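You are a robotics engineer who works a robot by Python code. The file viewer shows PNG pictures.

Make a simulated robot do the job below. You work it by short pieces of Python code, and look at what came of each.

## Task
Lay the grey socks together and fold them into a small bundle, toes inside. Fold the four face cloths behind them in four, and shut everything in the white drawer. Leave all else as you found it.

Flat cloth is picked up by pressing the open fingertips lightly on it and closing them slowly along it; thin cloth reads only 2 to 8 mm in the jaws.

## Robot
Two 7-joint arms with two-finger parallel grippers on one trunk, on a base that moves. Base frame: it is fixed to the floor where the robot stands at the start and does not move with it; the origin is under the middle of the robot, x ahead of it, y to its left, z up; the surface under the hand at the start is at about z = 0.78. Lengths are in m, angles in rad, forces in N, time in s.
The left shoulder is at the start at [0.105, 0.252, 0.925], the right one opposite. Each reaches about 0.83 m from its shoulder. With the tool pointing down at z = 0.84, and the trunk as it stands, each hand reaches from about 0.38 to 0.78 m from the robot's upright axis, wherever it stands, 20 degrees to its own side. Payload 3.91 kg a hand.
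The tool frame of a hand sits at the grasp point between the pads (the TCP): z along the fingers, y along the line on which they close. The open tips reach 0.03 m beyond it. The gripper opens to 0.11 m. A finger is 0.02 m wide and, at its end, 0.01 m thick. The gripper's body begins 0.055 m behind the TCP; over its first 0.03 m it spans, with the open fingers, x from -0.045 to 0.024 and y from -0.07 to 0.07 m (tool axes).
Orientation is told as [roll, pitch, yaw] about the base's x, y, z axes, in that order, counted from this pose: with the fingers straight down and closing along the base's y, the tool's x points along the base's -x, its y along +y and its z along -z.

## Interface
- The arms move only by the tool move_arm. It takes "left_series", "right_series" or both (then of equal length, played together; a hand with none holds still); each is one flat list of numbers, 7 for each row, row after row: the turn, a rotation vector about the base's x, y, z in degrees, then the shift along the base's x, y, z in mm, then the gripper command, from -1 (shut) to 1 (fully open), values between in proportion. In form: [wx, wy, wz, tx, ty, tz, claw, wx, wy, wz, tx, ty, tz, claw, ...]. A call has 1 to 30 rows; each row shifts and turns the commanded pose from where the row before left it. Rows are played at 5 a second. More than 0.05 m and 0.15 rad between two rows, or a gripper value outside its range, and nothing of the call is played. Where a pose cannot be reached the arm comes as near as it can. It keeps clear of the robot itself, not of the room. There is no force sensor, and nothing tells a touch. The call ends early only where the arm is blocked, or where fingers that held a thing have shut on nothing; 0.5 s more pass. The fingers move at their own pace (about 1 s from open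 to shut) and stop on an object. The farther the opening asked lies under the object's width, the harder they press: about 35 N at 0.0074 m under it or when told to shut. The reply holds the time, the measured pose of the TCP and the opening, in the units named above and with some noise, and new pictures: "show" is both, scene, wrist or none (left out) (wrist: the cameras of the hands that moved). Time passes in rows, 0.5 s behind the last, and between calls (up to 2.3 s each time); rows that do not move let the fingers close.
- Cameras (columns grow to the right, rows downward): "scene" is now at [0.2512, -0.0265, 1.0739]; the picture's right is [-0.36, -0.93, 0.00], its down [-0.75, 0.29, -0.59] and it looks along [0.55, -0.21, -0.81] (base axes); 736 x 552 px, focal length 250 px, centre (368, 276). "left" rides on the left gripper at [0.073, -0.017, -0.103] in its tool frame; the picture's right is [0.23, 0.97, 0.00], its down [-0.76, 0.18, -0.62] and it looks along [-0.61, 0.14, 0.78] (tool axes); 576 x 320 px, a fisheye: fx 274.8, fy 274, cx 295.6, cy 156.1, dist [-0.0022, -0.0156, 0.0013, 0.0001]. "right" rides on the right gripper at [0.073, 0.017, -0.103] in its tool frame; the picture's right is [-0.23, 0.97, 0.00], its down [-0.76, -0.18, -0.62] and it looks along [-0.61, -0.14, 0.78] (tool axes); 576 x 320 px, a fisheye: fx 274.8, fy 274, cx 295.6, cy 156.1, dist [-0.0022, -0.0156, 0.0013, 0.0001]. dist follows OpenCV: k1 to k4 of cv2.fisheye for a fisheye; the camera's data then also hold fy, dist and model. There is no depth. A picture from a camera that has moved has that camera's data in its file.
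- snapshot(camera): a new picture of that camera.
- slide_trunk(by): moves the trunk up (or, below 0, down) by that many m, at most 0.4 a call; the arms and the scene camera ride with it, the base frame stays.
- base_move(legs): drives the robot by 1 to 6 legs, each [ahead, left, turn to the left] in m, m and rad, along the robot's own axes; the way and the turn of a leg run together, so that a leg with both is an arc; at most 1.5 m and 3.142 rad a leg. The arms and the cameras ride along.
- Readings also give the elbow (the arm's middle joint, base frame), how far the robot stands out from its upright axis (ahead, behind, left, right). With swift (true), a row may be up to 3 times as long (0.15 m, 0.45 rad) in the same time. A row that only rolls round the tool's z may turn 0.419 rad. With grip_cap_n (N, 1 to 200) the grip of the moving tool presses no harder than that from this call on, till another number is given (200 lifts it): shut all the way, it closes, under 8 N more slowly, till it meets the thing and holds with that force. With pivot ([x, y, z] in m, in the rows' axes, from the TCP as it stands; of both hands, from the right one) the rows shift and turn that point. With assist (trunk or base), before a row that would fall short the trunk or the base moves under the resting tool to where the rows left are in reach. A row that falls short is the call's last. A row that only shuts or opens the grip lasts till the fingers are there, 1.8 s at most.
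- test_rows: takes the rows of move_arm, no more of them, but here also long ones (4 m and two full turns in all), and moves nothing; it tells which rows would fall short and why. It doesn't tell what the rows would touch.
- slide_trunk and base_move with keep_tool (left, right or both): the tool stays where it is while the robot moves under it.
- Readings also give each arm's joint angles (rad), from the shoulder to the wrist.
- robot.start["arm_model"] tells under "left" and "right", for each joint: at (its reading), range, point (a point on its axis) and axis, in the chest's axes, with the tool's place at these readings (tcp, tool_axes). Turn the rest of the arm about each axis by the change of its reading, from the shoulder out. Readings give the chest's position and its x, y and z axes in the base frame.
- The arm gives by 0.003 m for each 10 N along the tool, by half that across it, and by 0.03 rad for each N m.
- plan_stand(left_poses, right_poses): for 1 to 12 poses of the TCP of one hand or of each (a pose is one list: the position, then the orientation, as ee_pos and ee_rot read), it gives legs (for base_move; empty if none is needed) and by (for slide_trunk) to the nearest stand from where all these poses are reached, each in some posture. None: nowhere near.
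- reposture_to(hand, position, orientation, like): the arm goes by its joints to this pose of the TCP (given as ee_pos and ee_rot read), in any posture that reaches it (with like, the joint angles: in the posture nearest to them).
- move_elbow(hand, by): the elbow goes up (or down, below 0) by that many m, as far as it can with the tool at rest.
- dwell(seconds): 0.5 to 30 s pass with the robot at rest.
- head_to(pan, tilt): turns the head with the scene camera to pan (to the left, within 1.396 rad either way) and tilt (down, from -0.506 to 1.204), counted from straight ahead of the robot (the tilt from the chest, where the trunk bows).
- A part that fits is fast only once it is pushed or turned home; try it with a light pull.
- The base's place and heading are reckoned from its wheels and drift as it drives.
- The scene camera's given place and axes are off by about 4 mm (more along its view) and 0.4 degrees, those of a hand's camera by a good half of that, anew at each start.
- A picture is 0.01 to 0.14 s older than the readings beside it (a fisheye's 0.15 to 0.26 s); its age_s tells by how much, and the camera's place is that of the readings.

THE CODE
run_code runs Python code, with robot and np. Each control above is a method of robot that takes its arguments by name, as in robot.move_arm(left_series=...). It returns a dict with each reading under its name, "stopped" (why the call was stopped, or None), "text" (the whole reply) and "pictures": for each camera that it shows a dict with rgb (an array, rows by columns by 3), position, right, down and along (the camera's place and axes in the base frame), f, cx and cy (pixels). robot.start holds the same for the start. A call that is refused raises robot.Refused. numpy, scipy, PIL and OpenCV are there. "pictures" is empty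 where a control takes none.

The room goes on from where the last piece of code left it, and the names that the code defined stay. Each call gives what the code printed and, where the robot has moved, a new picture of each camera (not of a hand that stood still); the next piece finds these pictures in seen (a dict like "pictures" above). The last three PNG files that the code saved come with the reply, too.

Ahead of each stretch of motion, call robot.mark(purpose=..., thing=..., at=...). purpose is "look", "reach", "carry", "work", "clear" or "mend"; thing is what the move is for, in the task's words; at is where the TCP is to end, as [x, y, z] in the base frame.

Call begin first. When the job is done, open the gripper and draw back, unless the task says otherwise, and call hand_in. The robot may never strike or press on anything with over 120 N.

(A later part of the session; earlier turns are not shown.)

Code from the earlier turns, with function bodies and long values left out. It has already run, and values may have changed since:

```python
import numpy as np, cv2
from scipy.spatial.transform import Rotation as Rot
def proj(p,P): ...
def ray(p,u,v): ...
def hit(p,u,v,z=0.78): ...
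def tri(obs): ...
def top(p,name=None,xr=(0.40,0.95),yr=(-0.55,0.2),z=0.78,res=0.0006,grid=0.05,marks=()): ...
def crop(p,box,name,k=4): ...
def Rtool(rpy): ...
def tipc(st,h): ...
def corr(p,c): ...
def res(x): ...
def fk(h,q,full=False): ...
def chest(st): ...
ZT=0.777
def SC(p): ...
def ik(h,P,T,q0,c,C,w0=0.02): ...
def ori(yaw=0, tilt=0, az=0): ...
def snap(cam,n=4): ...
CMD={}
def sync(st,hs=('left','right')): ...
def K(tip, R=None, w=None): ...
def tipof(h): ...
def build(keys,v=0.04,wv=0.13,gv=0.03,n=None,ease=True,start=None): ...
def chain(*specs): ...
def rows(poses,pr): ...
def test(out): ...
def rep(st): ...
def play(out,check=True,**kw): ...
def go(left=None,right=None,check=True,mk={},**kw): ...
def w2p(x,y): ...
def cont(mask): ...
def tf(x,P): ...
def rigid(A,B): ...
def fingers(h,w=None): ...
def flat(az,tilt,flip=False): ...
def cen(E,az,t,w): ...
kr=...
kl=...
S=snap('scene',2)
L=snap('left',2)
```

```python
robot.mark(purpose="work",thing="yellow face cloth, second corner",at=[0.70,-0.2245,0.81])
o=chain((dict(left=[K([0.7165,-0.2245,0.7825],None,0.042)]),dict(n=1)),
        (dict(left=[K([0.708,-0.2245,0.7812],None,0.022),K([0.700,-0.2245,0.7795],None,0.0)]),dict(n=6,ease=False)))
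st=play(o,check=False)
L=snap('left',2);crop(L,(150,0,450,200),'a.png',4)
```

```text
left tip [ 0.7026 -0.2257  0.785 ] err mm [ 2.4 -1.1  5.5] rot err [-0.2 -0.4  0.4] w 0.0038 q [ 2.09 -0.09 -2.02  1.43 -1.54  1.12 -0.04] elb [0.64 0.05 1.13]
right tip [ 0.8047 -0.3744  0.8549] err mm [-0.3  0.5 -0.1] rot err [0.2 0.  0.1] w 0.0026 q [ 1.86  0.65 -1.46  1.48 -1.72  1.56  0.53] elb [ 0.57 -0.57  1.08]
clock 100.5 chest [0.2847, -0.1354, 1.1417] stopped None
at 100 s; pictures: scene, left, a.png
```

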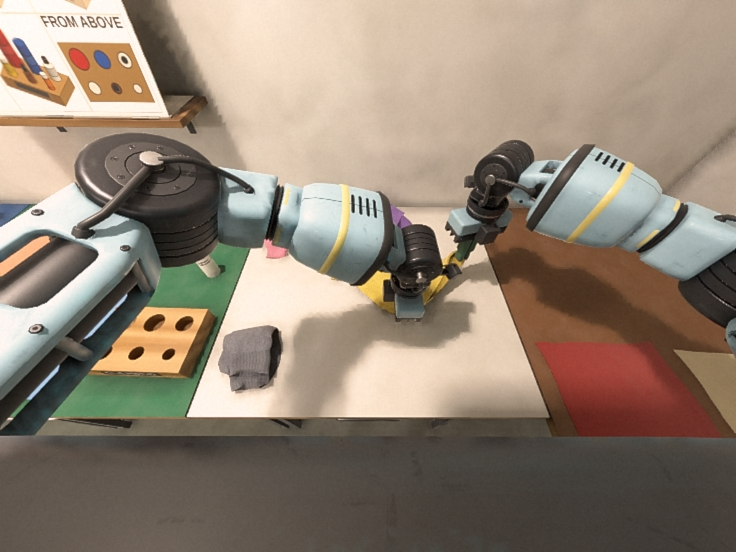

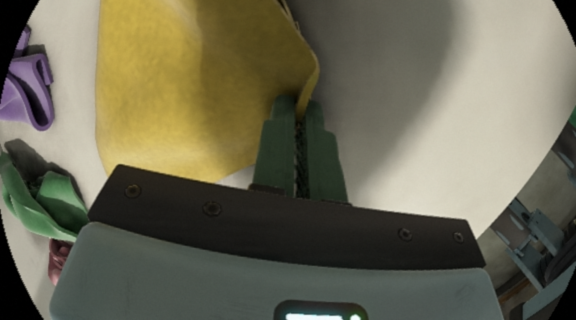

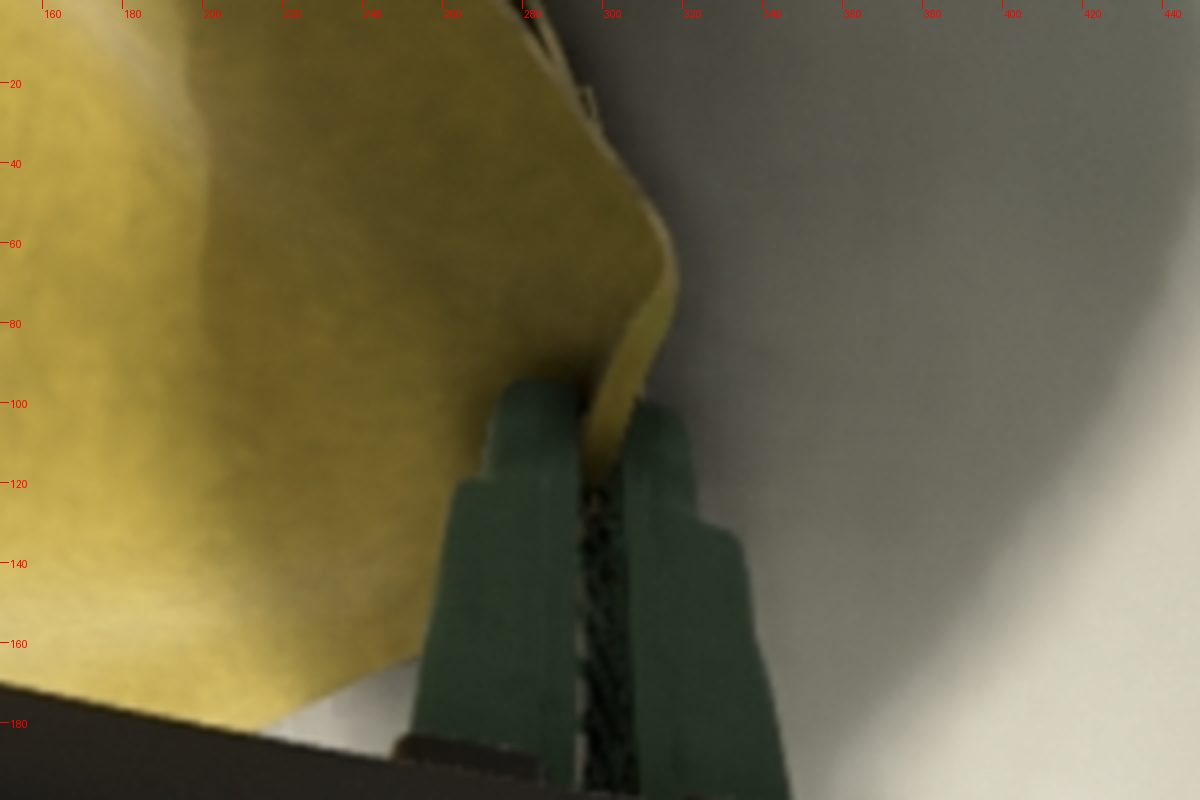

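```python
def hang(h,tau,rho=25,psi=0,rev=False):
    tau,rho=np.radians([tau,rho]);sg=-1 if h=='left' else 1
    other=np.array([np.sin(tau),0,-np.cos(tau)]);hem=np.array([0,sg,0.]);nrm=np.array([np.cos(tau),0,np.sin(tau)])
    z=np.cos(rho)*other+np.sin(rho)*hem;y=sg*nrm*(-1 if rev else 1)
    return Rot.from_euler('z',psi,degrees=True).as_matrix()@np.stack([np.cross(y,z),y,z],1)
print(np.round(hang('left',0,0)-ori(90),3).any(),np.round(hang('right',0,0)-ori(-90),3).any())
robot.mark(purpose="work",thing="yellow face cloth: lift and spread by two corners",at=[0.66,-0.19,1.08])
kl=[K([0.70,-0.22,0.83],hang('left',3,5,5)),K([0.685,-0.205,0.93],hang('left',10,15,12)),K([0.67,-0.195,1.01],hang('left',16,22,4)),K([0.665,-0.193,1.06],hang('left',20,25))]
kr=[K([0.795,-0.38,0.875],ori(-152)),K([0.745,-0.395,0.945],ori(-122,10,70)),K([0.69,-0.399,1.015],hang('right',14,20,-10)),K([0.665,-0.40,1.06],hang('right',20,25))]
st=go(left=kl,right=kr,v=0.026)
S=snap('scene',1);crop(S,(330,130,620,420),'a.png',4)
```

```text
False False
test 14 rows: every row is in reach
left tip [ 0.6648 -0.1933  1.0611] err mm [-0.1 -0.4  1.2] rot err [0.1 0.3 0.1] w 0.0035 q [ 2.52  0.39 -1.68  2.08 -1.55  1.03  0.15] elb [0.6  0.21 1.28]
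right tip [ 0.6651 -0.3993  1.0601] err mm [0.2 0.8 0.2] rot err [-0.1  0.1  0.1] w 0.0026 q [ 1.97  1.3  -1.09  2.22 -1.32  1.36 -0.72] elb [ 0.4  -0.7   1.14]
clock 103.7 chest [0.2848, -0.1354, 1.1434] stopped None
at 104 s; pictures: scene, right, left, a.png
```

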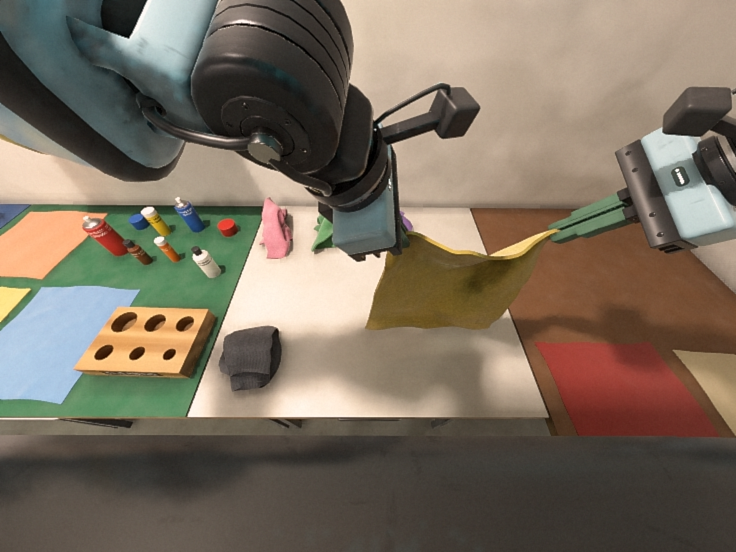

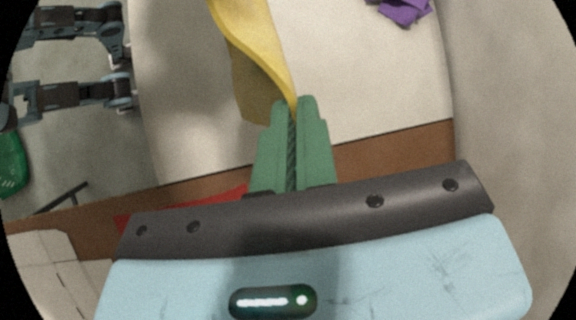

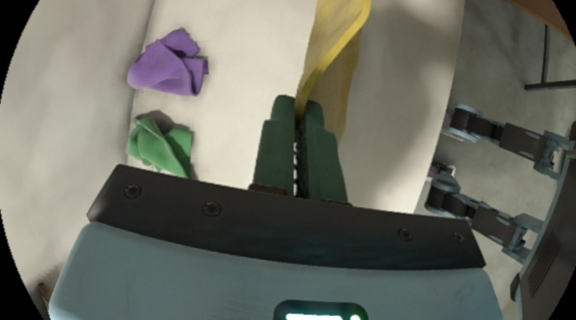

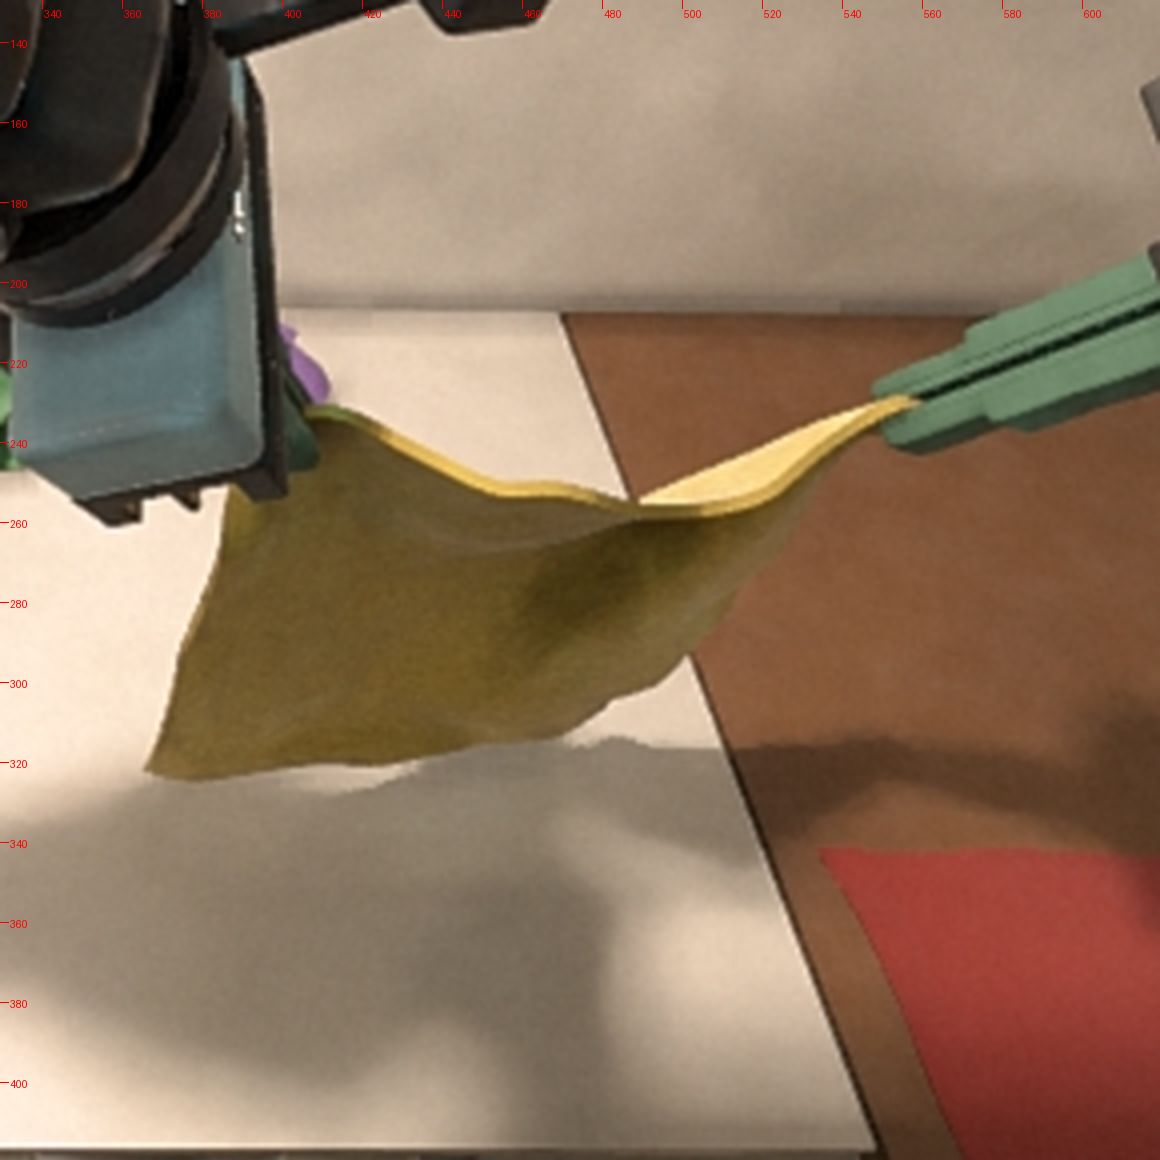

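```python
def both(path,yc,half,psi=0,rev=(False,False)):
    # path rows: x, z, tau, rho
    c_,s_=np.cos(np.radians(psi)),np.sin(np.radians(psi));kl=[];kr=[]
    for row in path:
        x,z,tau,rho=row[:4];hf=row[4] if len(row)>4 else half
        kl.append(K([x-s_*hf,yc+c_*hf,z],hang('left',tau,rho,psi,rev[0])));kr.append(K([x+s_*hf,yc-c_*hf,z],hang('right',tau,rho,psi,rev[1])))
    return dict(left=kl,right=kr)
robot.mark(purpose="work",thing="yellow face cloth: lay down the lower half",at=[0.80,-0.19,0.93])
st=go(**both([(0.662,1.035,16,25),(0.705,1.005,10,25),(0.76,0.95,6,25),(0.80,0.905,5,25)],-0.297,0.110),v=0.02)
S=snap('scene',2);crop(S,(330,190,560,380),'a.png',5);top(S,'t.png',xr=(0.55,0.92),yr=(-0.5,-0.08),z=ZT+0.004,res=0.0005,grid=0.02)
```

```text
test 12 rows: every row is in reach
left tip [ 0.7997 -0.1874  0.9059] err mm [-0.4 -0.6  1. ] rot err [ 0.4 -0.3 -0. ] w 0.0035 q [ 2.12  0.29 -1.77  1.46 -1.38  0.98 -0.45] elb [0.64 0.17 1.15]
right tip [ 0.8    -0.4068  0.9042] err mm [ 0.1  0.2 -0.8] rot err [0.1 0.1 0.1] w 0.0026 q [ 1.79  0.92 -1.28  1.54 -1.4   1.35 -1.04] elb [ 0.51 -0.64  1.08]
clock 108.0 chest [0.2852, -0.1355, 1.1412] stopped None
at 108 s; pictures: scene, right, left, a.png, t.png
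```

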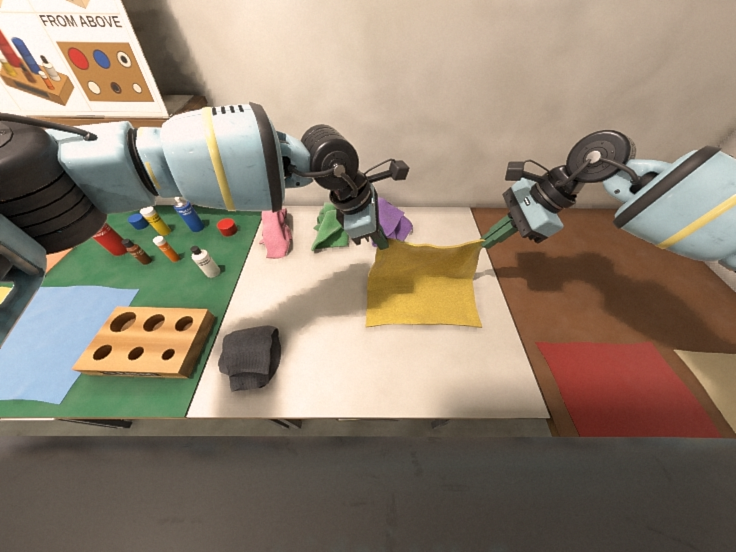

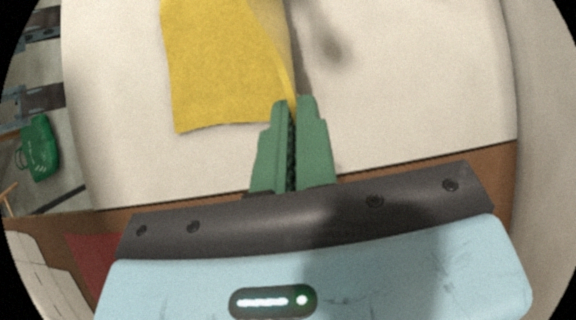

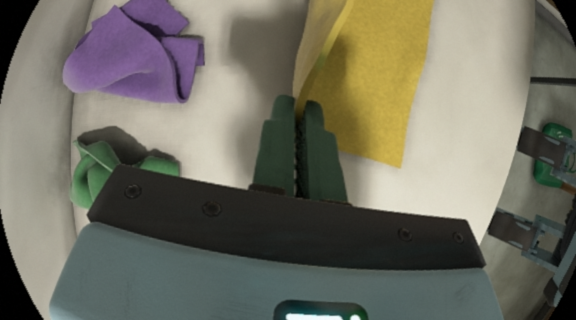

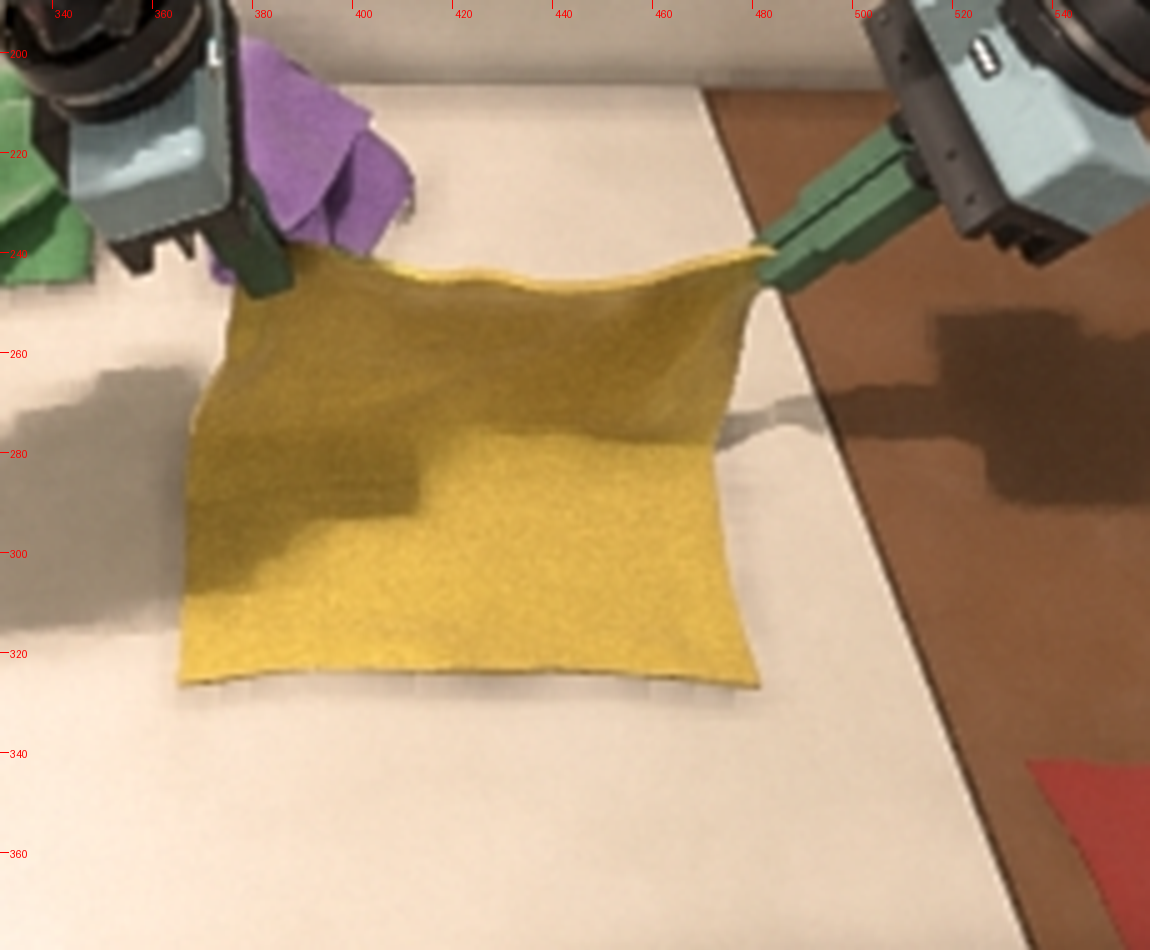

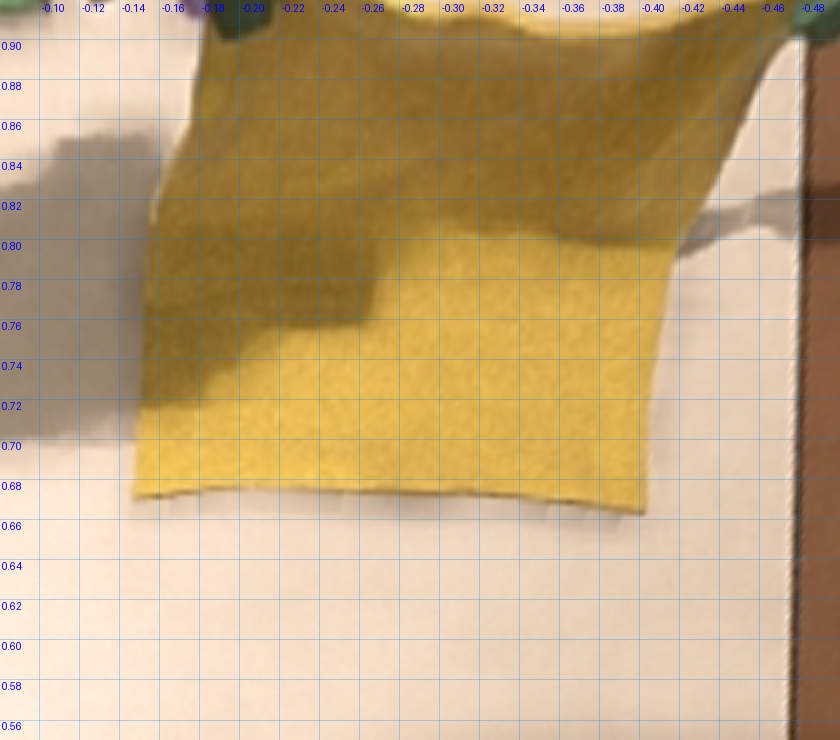

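```python
def foldback(TL,TR,zend=0.798,tau=45,rho=25,psi=0,rev=(False,False),r=0.105):
    A={h:tipof(h) for h in CMD};T=dict(left=np.array(TL),right=np.array(TR));ks={h:[] for h in CMD}
    for h in CMD:
        for th,f in((25,0.3),(52,0.65),(75,0.9),(90,1.0)):
            u=np.sin(np.radians(th));z=zend+(A[h][2]-zend)*np.cos(np.radians(th))*(1-0.12*np.sin(np.radians(2*th)))
            ks[h].append(K([*(A[h][:2]+(T[h]-A[h][:2])*u),z],hang(h,5+(tau-5)*f,rho,psi,rev[0 if h=='left' else 1])))
    return ks
robot.mark(purpose="work",thing="yellow face cloth: first fold",at=[0.68,-0.16,0.82])
st=go(**foldback([0.698,-0.173],[0.678,-0.393],psi=-1.5),v=0.018,wv=0.11)
S=snap('scene',2);top(S,'t.png',xr=(0.55,0.92),yr=(-0.5,-0.08),z=ZT+0.008,res=0.0005,grid=0.02)
```

```text
test 11 rows: left hand would fall short: row 10, 11 (row 10: joint 5 at its end (1 is at the shoulder); short by 0.009 m and 0.017 rad; another posture of the arm reaches the last pose; with assist the robot looks for a place from which the rows are in reach)
Traceback (most recent call last):
  File "code57", line 10, in <module>
    st=go(**foldback([0.698,-0.173],[0.678,-0.393],psi=-1.5),v=0.018,wv=0.11)
  File "code12", line 74, in go
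    return play(build(keys,**kw),check,**mk)
  File "code12", line 63, in play
    if check and not test(out): raise RuntimeError('not in reach')
                                ^^^^^^^^^^^^^^^^^^^^^^^^^^^^^^^^^^
RuntimeError: not in reach
at 108 s; pictures: scene
```

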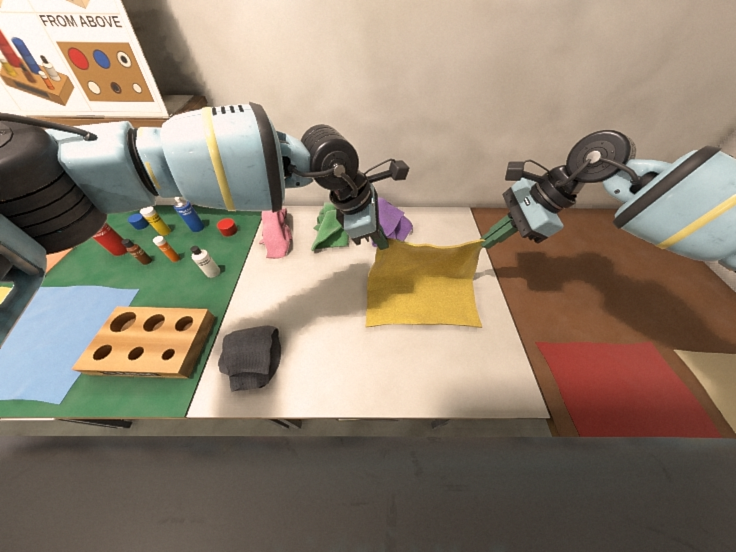

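```python
def release_keys(T,R,back=0.04,w=0.018):
    z=R[:,2];nrm=R[:,1]*np.sign(R[2,1]);b=-z[:2]/np.linalg.norm(z[:2]);T=np.array(T)
    p1=T+nrm*(w/2-0.002)
    return [K(p1,R,w)],[K(p1+np.r_[b*back*0.5,0.001],R,w),K(p1+np.r_[b*back,0.012],R,w+0.004)]
for tau in(40,35,30):
    fb=foldback([0.698,-0.173],[0.678,-0.393],psi=-1.5,tau=tau)
    rk={h:release_keys(fb[h][-1][0],fb[h][-1][1]) for h in CMD}
    o=chain((fb,dict(v=0.018,wv=0.11)),({h:rk[h][0] for h in CMD},dict(n=2,ease=False)),({h:rk[h][1] for h in CMD},dict(v=0.013,ease=False)))
    if test(o): break
print(tau)
st=go(**fb,v=0.018,wv=0.11)
S=snap('scene',2);top(S,'t.png',xr=(0.55,0.92),yr=(-0.5,-0.08),z=ZT+0.008,res=0.0005,grid=0.02)
```

```text
test 17 rows: every row is in reach
40
test 11 rows: every row is in reach
left tip [ 0.6971 -0.174   0.7996] err mm [-1.  -1.   1.6] rot err [ 0.  -0.2  0.1] w 0.0035 q [ 1.89  0.36 -2.04  2.09 -2.86  1.07  0.51] elb [0.63 0.2  1.07]
right tip [ 0.6775 -0.3924  0.7972] err mm [-0.4  0.5 -0.7] rot err [0.1 0.2 0.1] w 0.0026 q [ 1.25  1.33 -1.39  2.26 -2.63  0.55 -0.37] elb [ 0.37 -0.71  1.06]
clock 110.9 chest [0.2844, -0.1356, 1.1437] stopped None
at 111 s; pictures: scene, right, left, t.png
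```

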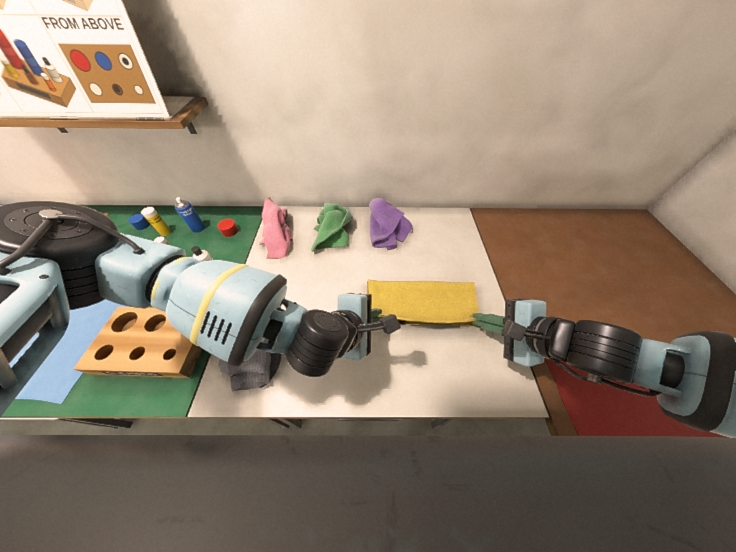

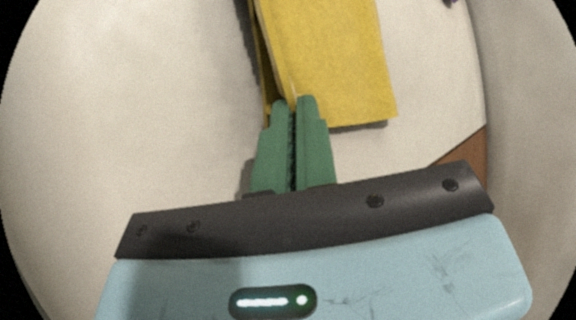

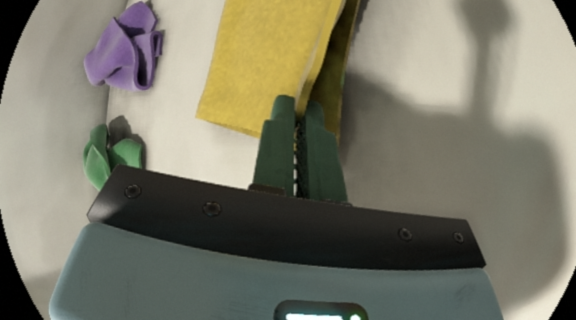

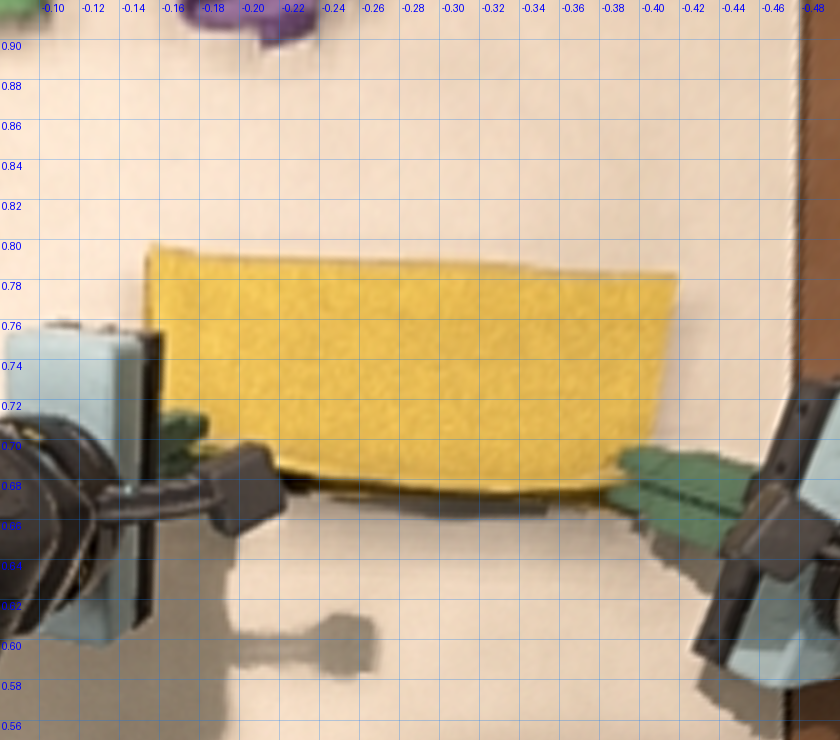

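```python
robot.mark(purpose="clear",thing="yellow face cloth",at=[0.65,-0.42,0.86])
o=chain(({h:rk[h][0] for h in CMD},dict(n=2,ease=False)),({h:rk[h][1] for h in CMD},dict(v=0.013,ease=False)),
        (dict(left=[K([0.675,-0.11,0.87],hang('left',20,15),0.035),K([0.74,0.03,0.90],ori(70),0.045)],right=[K([0.665,-0.40,0.865],ori(-62,22,45),0.04),K([0.71,-0.33,0.885],ori(-25,5,60),0.05)]),dict()))
st=play(o)
S=snap('scene',2);top(S,'t.png',xr=(0.55,0.92),yr=(-0.5,-0.08),z=ZT+0.008,res=0.0005,grid=0.02)
```

```text
test 17 rows: every row is in reach
left tip [0.7419 0.0284 0.9004] err mm [ 2.1 -1.6  0.4] rot err [-0.   0.3  0.2] w 0.0454 q [ 2.17  0.68 -1.78  1.81 -1.5   1.43 -0.77] elb [0.59 0.29 1.16]
right tip [ 0.7097 -0.3293  0.8846] err mm [-0.2  0.7 -0.4] rot err [ 0.1  0.3 -0.1] w 0.0506 q [ 1.83  0.78 -1.4   1.95 -1.71  1.56 -1.58] elb [ 0.54 -0.61  1.08]
clock 115.0 chest [0.2846, -0.1357, 1.1433] stopped None
at 115 s; pictures: scene, right, left, t.png
```

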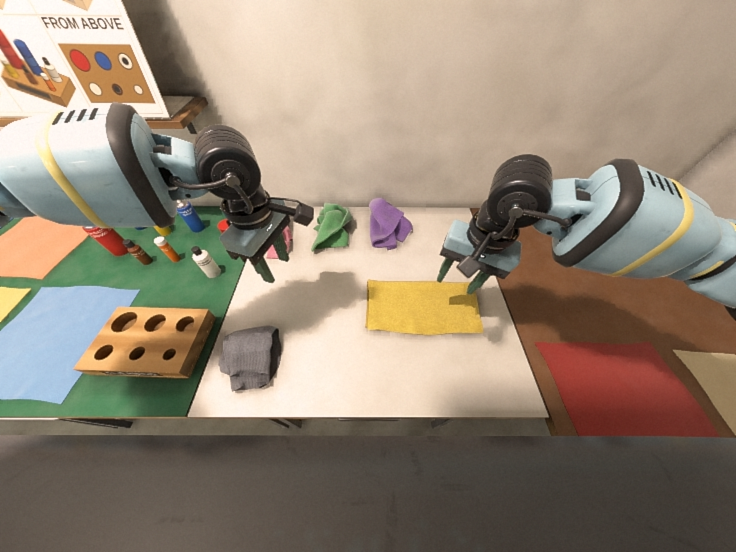

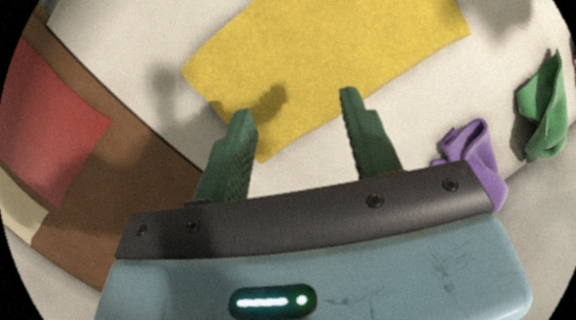

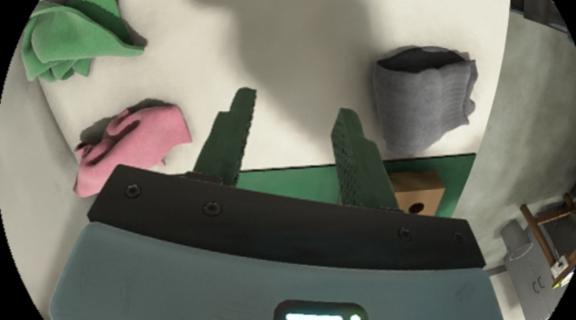

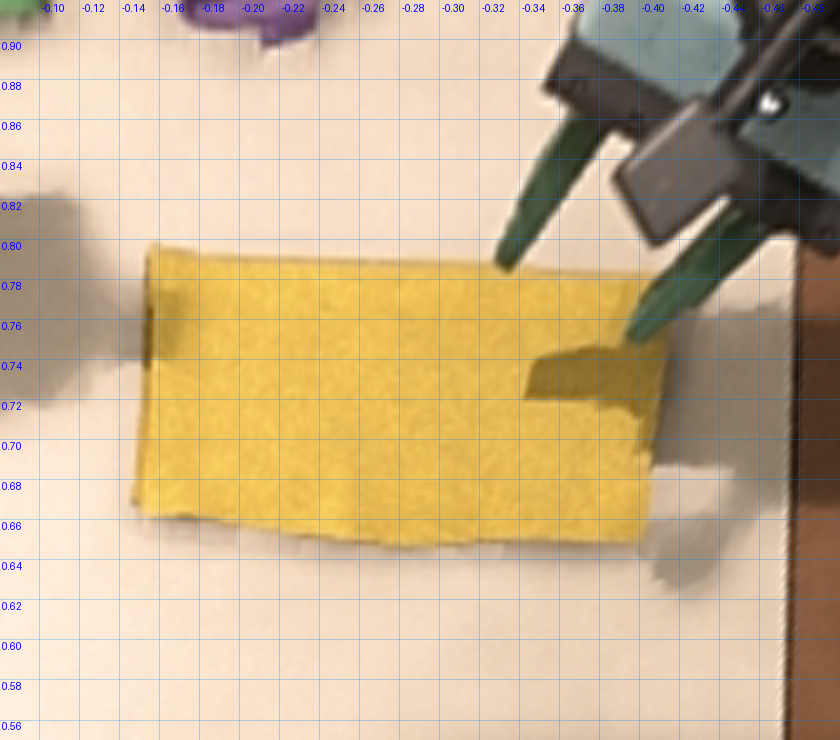

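```python
G=np.array([0.731,-0.171]);Rg=ori(-3,7,-93)
robot.mark(purpose="reach",thing="yellow face cloth, left end",at=[*G,0.81])
st=go(right=[K([0.728,-0.20,0.84],ori(-6,3,-93),0.05),K([*G,0.803],Rg,0.05),K([*G,0.7805])],v=[0.04,0.03,0.01])
R=snap('right',2);top(R,'a.png',xr=(0.66,0.82),yr=(-0.25,-0.10),z=ZT+0.006,res=0.00025,grid=0.01,marks=fingers('right'))
```

```text
test 9 rows: every row is in reach
left tip [0.7414 0.028  0.901 ] err mm [ 1.5 -2.   1. ] rot err [0.1 0.2 0.2] w 0.0454 q [ 2.17  0.68 -1.78  1.81 -1.5   1.43 -0.77] elb [0.59 0.29 1.16]
right tip [ 0.7307 -0.1703  0.7838] err mm [-0.4  0.6  3.3] rot err [ 0.1 -0.2  0. ] w 0.0502 q [ 1.77  0.18 -1.61  1.46 -1.86  1.58 -1.82] elb [ 0.62 -0.43  1.04]
clock 117.0 chest [0.2838, -0.1359, 1.1434] stopped None
at 117 s; pictures: scene, right, a.png
```

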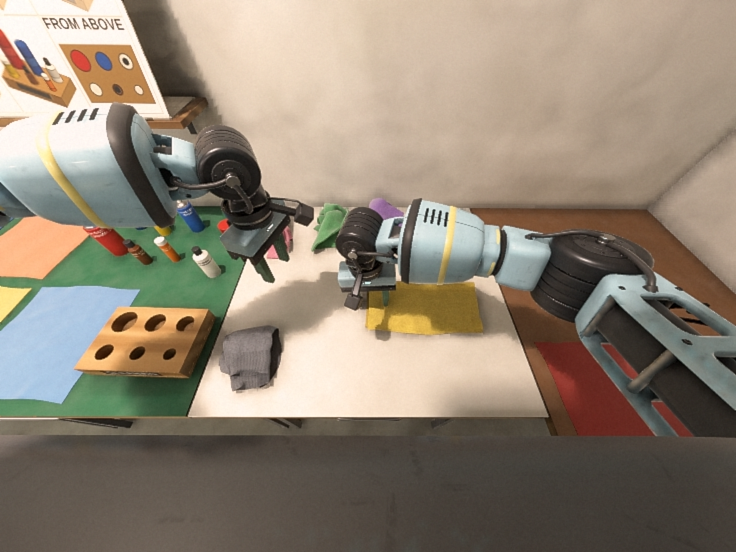

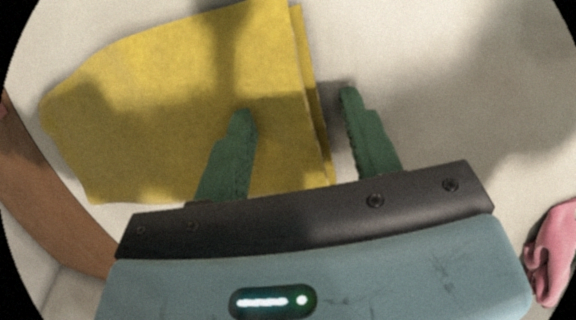

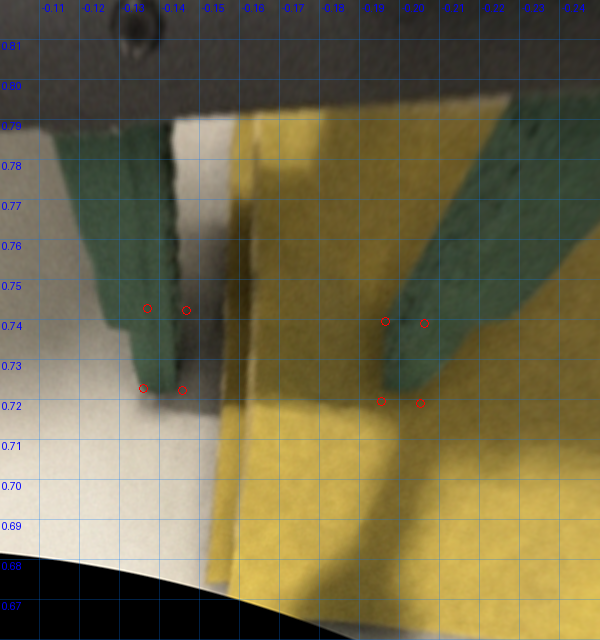

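```python
robot.mark(purpose="work",thing="yellow face cloth: second fold",at=[0.718,-0.40,0.82])
st=play(build(dict(right=[K([0.7303,-0.184,0.7805],None,0.0)]),n=7,ease=False),check=False)
R=snap('right',2);crop(R,(150,0,450,200),'a.png',4)
S=snap('scene',2);top(S,'t.png',xr=(0.55,0.92),yr=(-0.5,-0.08),z=ZT+0.008,res=0.0005,grid=0.02)
```

```text
left tip [0.7416 0.0284 0.9006] err mm [ 1.7 -1.6  0.6] rot err [-0.   0.2  0.2] w 0.0454 q [ 2.17  0.68 -1.78  1.81 -1.5   1.43 -0.77] elb [0.59 0.29 1.16]
right tip [ 0.7308 -0.1817  0.7848] err mm [0.3 2.3 4.3] rot err [-0.1 -0.4  0. ] w 0.0077 q [ 1.77  0.21 -1.61  1.49 -1.86  1.58 -1.82] elb [ 0.61 -0.44  1.04]
clock 118.9 chest [0.2841, -0.1354, 1.1433] stopped None
at 119 s; pictures: scene, right, a.png, t.png
```

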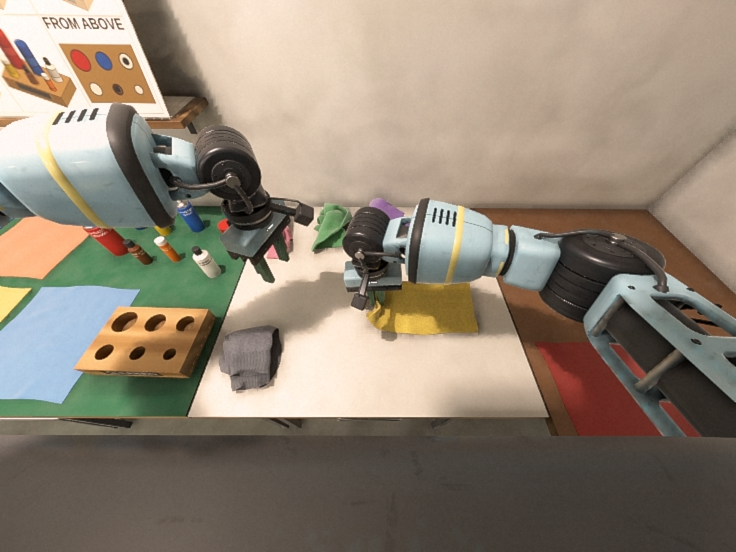

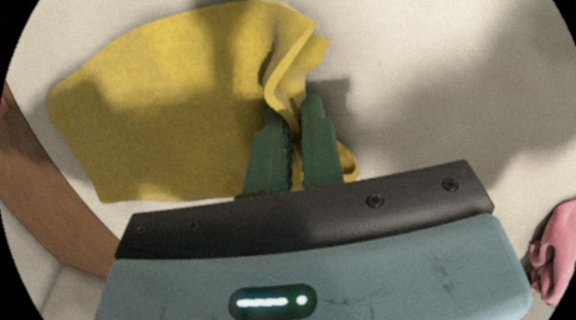

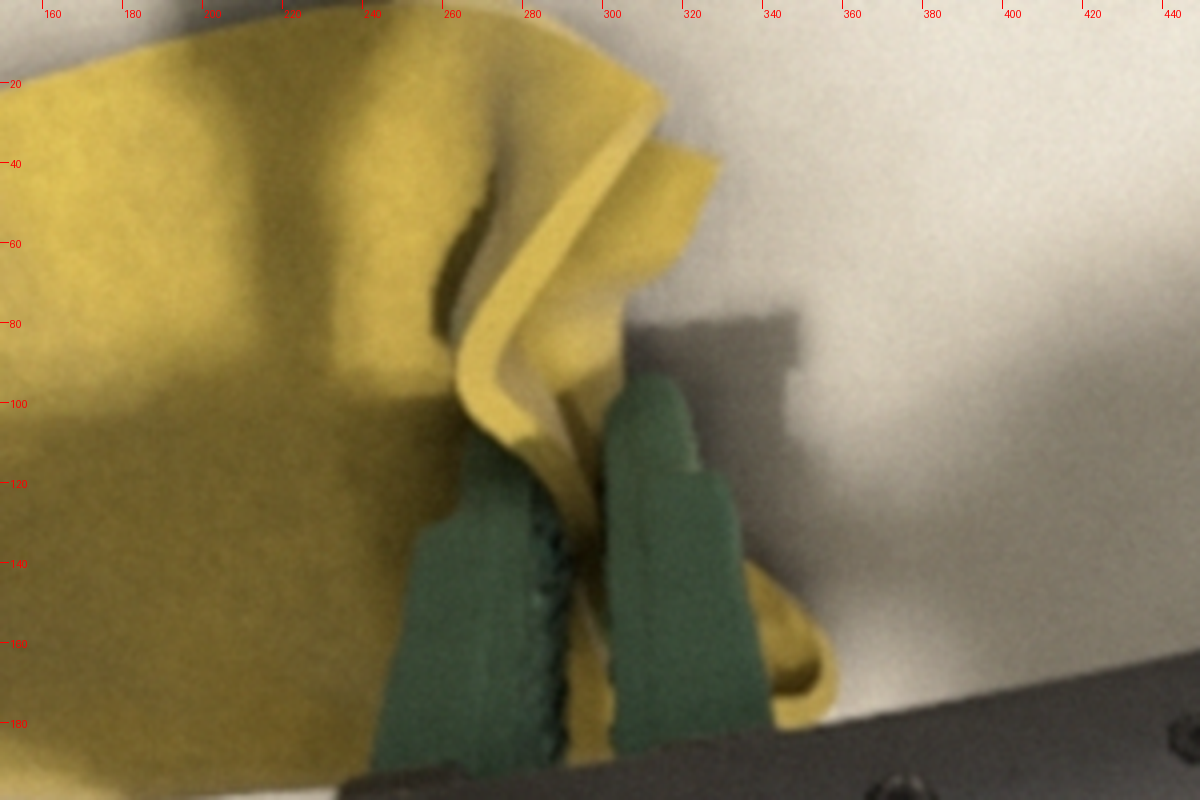

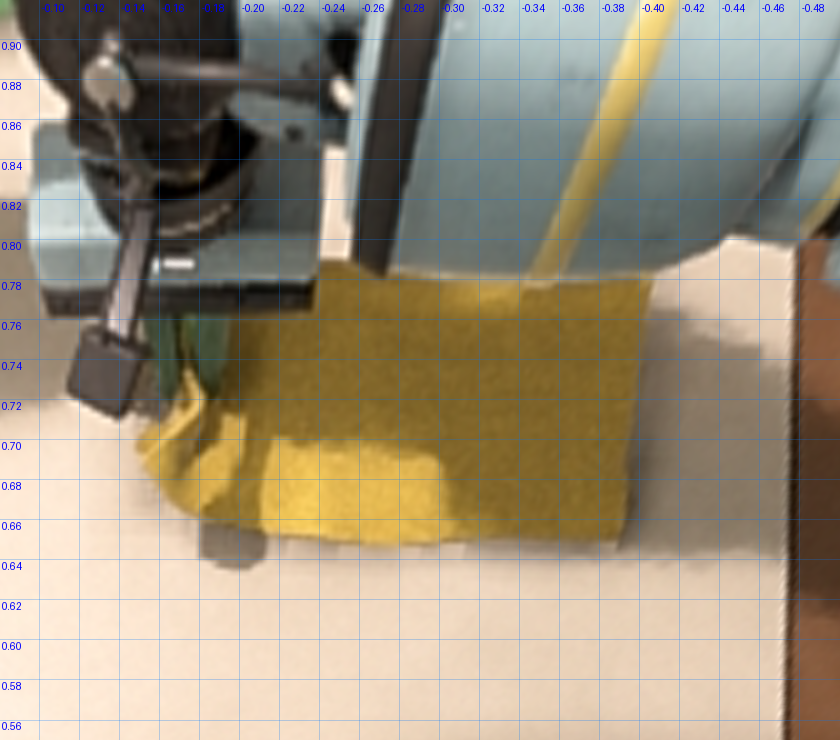

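```python
def fold2_keys(h,A,B,yaw0,yaw1,sg,tilt=50,zend=0.801,hh=0.068,t0=7):
    # sg: azimuth offset from yaw of the fold direction (+90 or -90)
    A=np.array(A);B=np.array(B);ks=[]
    for th in np.radians([25,55,90,125,155,180]):
        u=(1-np.cos(th))/2;hz=0.785+(zend-0.785)*u+hh*np.sin(th)
        tl=t0+(-tilt-t0)*th/np.pi;yaw=yaw0+(yaw1-yaw0)*u
        ks.append(K([*(A+(B-A)*u),hz],ori(yaw,tl,yaw+sg)))
    return ks
ks=fold2_keys('right',[0.7303,-0.184],[0.720,-0.359],-3,-6,-90)
r1,r2=release_keys(ks[-1][0],ks[-1][1],back=0.055,w=0.022)
o=chain((dict(right=ks),dict(v=0.022,wv=0.11)),(dict(right=r1),dict(n=2,ease=False)),(dict(right=r2),dict(v=0.014,ease=False)));test(o)
st=go(right=ks,v=0.022,wv=0.11)
S=snap('scene',2);top(S,'t.png',xr=(0.55,0.92),yr=(-0.5,-0.08),z=ZT+0.012,res=0.0005,grid=0.02)
R=snap('right',2);crop(R,(150,0,450,200),'a.png',4)
```

```text
test 20 rows: every row is in reach
test 13 rows: every row is in reach
left tip [0.7421 0.0283 0.9006] err mm [ 2.3 -1.7  0.6] rot err [-0.   0.3  0.2] w 0.0454 q [ 2.17  0.68 -1.77  1.81 -1.5   1.43 -0.77] elb [0.59 0.29 1.16]
right tip [ 0.7205 -0.3596  0.8005] err mm [ 0.5 -0.5 -0.5] rot err [-0.1 -0.2  0.2] w 0.0064 q [ 1.3   1.04 -1.15  1.69 -1.12  0.93 -2.83] elb [ 0.44 -0.67  1.01]
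clock 121.9 chest [0.2851, -0.1357, 1.1422] stopped None
at 122 s; pictures: scene, right, t.png, a.png
```

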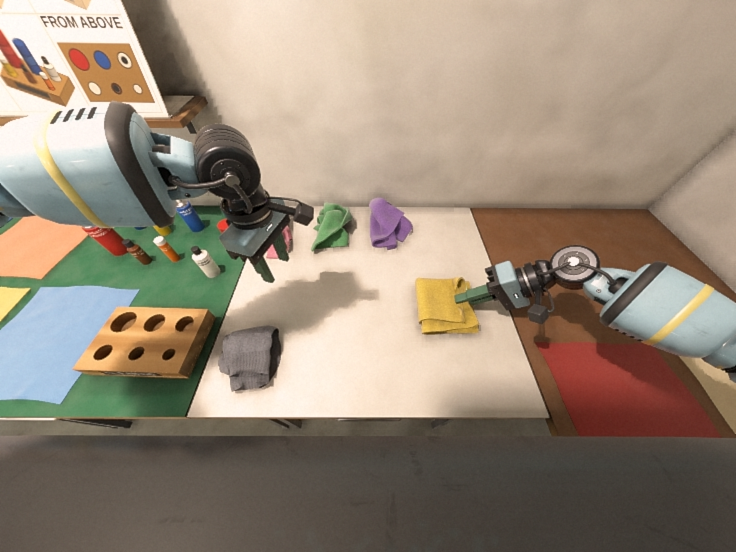

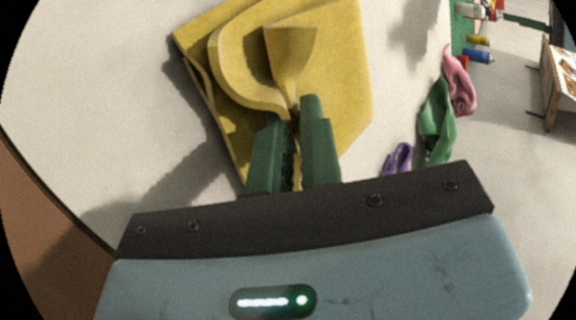

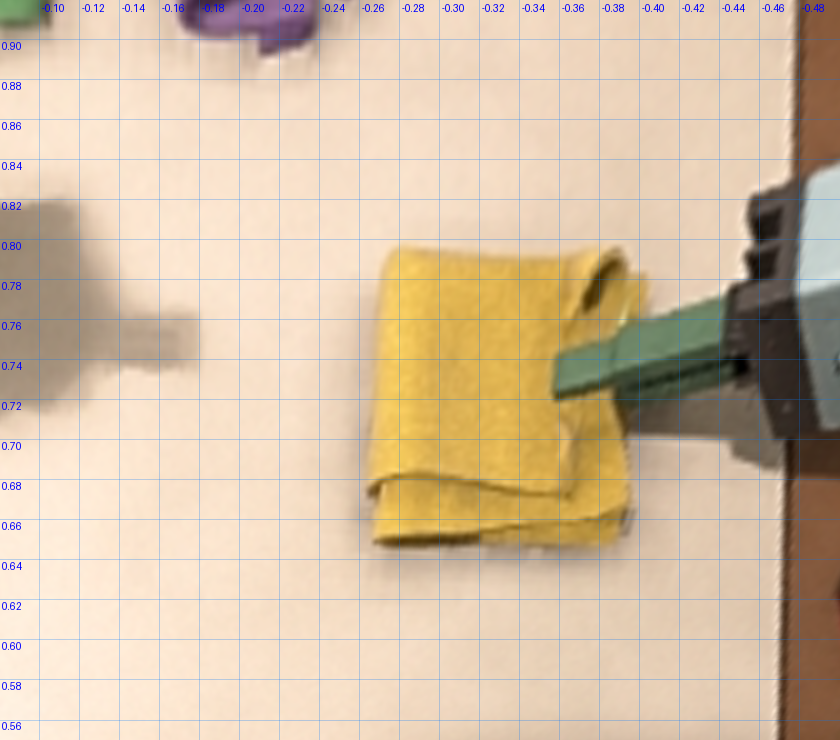

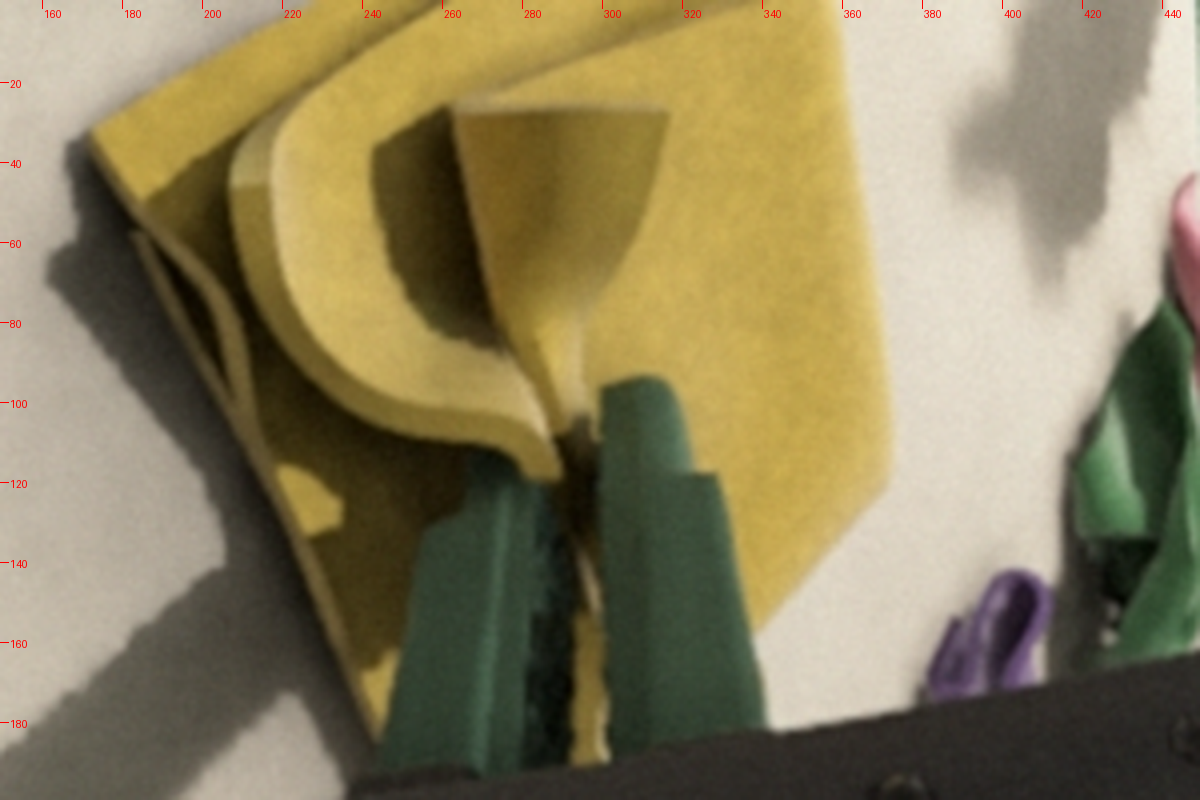

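```python
robot.mark(purpose="clear",thing="yellow face cloth",at=[0.72,-0.43,0.88])
o=chain((dict(right=r1),dict(n=2,ease=False)),(dict(right=r2),dict(v=0.014,ease=False)),(dict(right=[K([0.722,-0.42,0.86],ori(-6,25,84),0.06)]),dict()))
st=play(o)
S=snap('scene',2);top(S,'t.png',xr=(0.55,0.92),yr=(-0.5,-0.08),z=ZT+0.012,res=0.0005,grid=0.02)
R=snap('right',2);crop(R,(200,0,500,200),'a.png',4)
```

```text
test 12 rows: every row is in reach
left tip [0.7421 0.0281 0.9005] err mm [ 2.3 -1.9  0.5] rot err [-0.   0.3  0.2] w 0.0454 q [ 2.17  0.68 -1.78  1.81 -1.5   1.43 -0.77] elb [0.59 0.29 1.16]
right tip [ 0.7218 -0.4194  0.8591] err mm [-0.3  0.7 -0.8] rot err [-0.3 -0.1 -0.1] w 0.0605 q [ 1.59  1.1  -1.22  1.82 -1.46  1.27 -2.42] elb [ 0.45 -0.68  1.07]
clock 124.7 chest [0.2845, -0.1356, 1.1436] stopped None
at 125 s; pictures: scene, right, t.png, a.png
```

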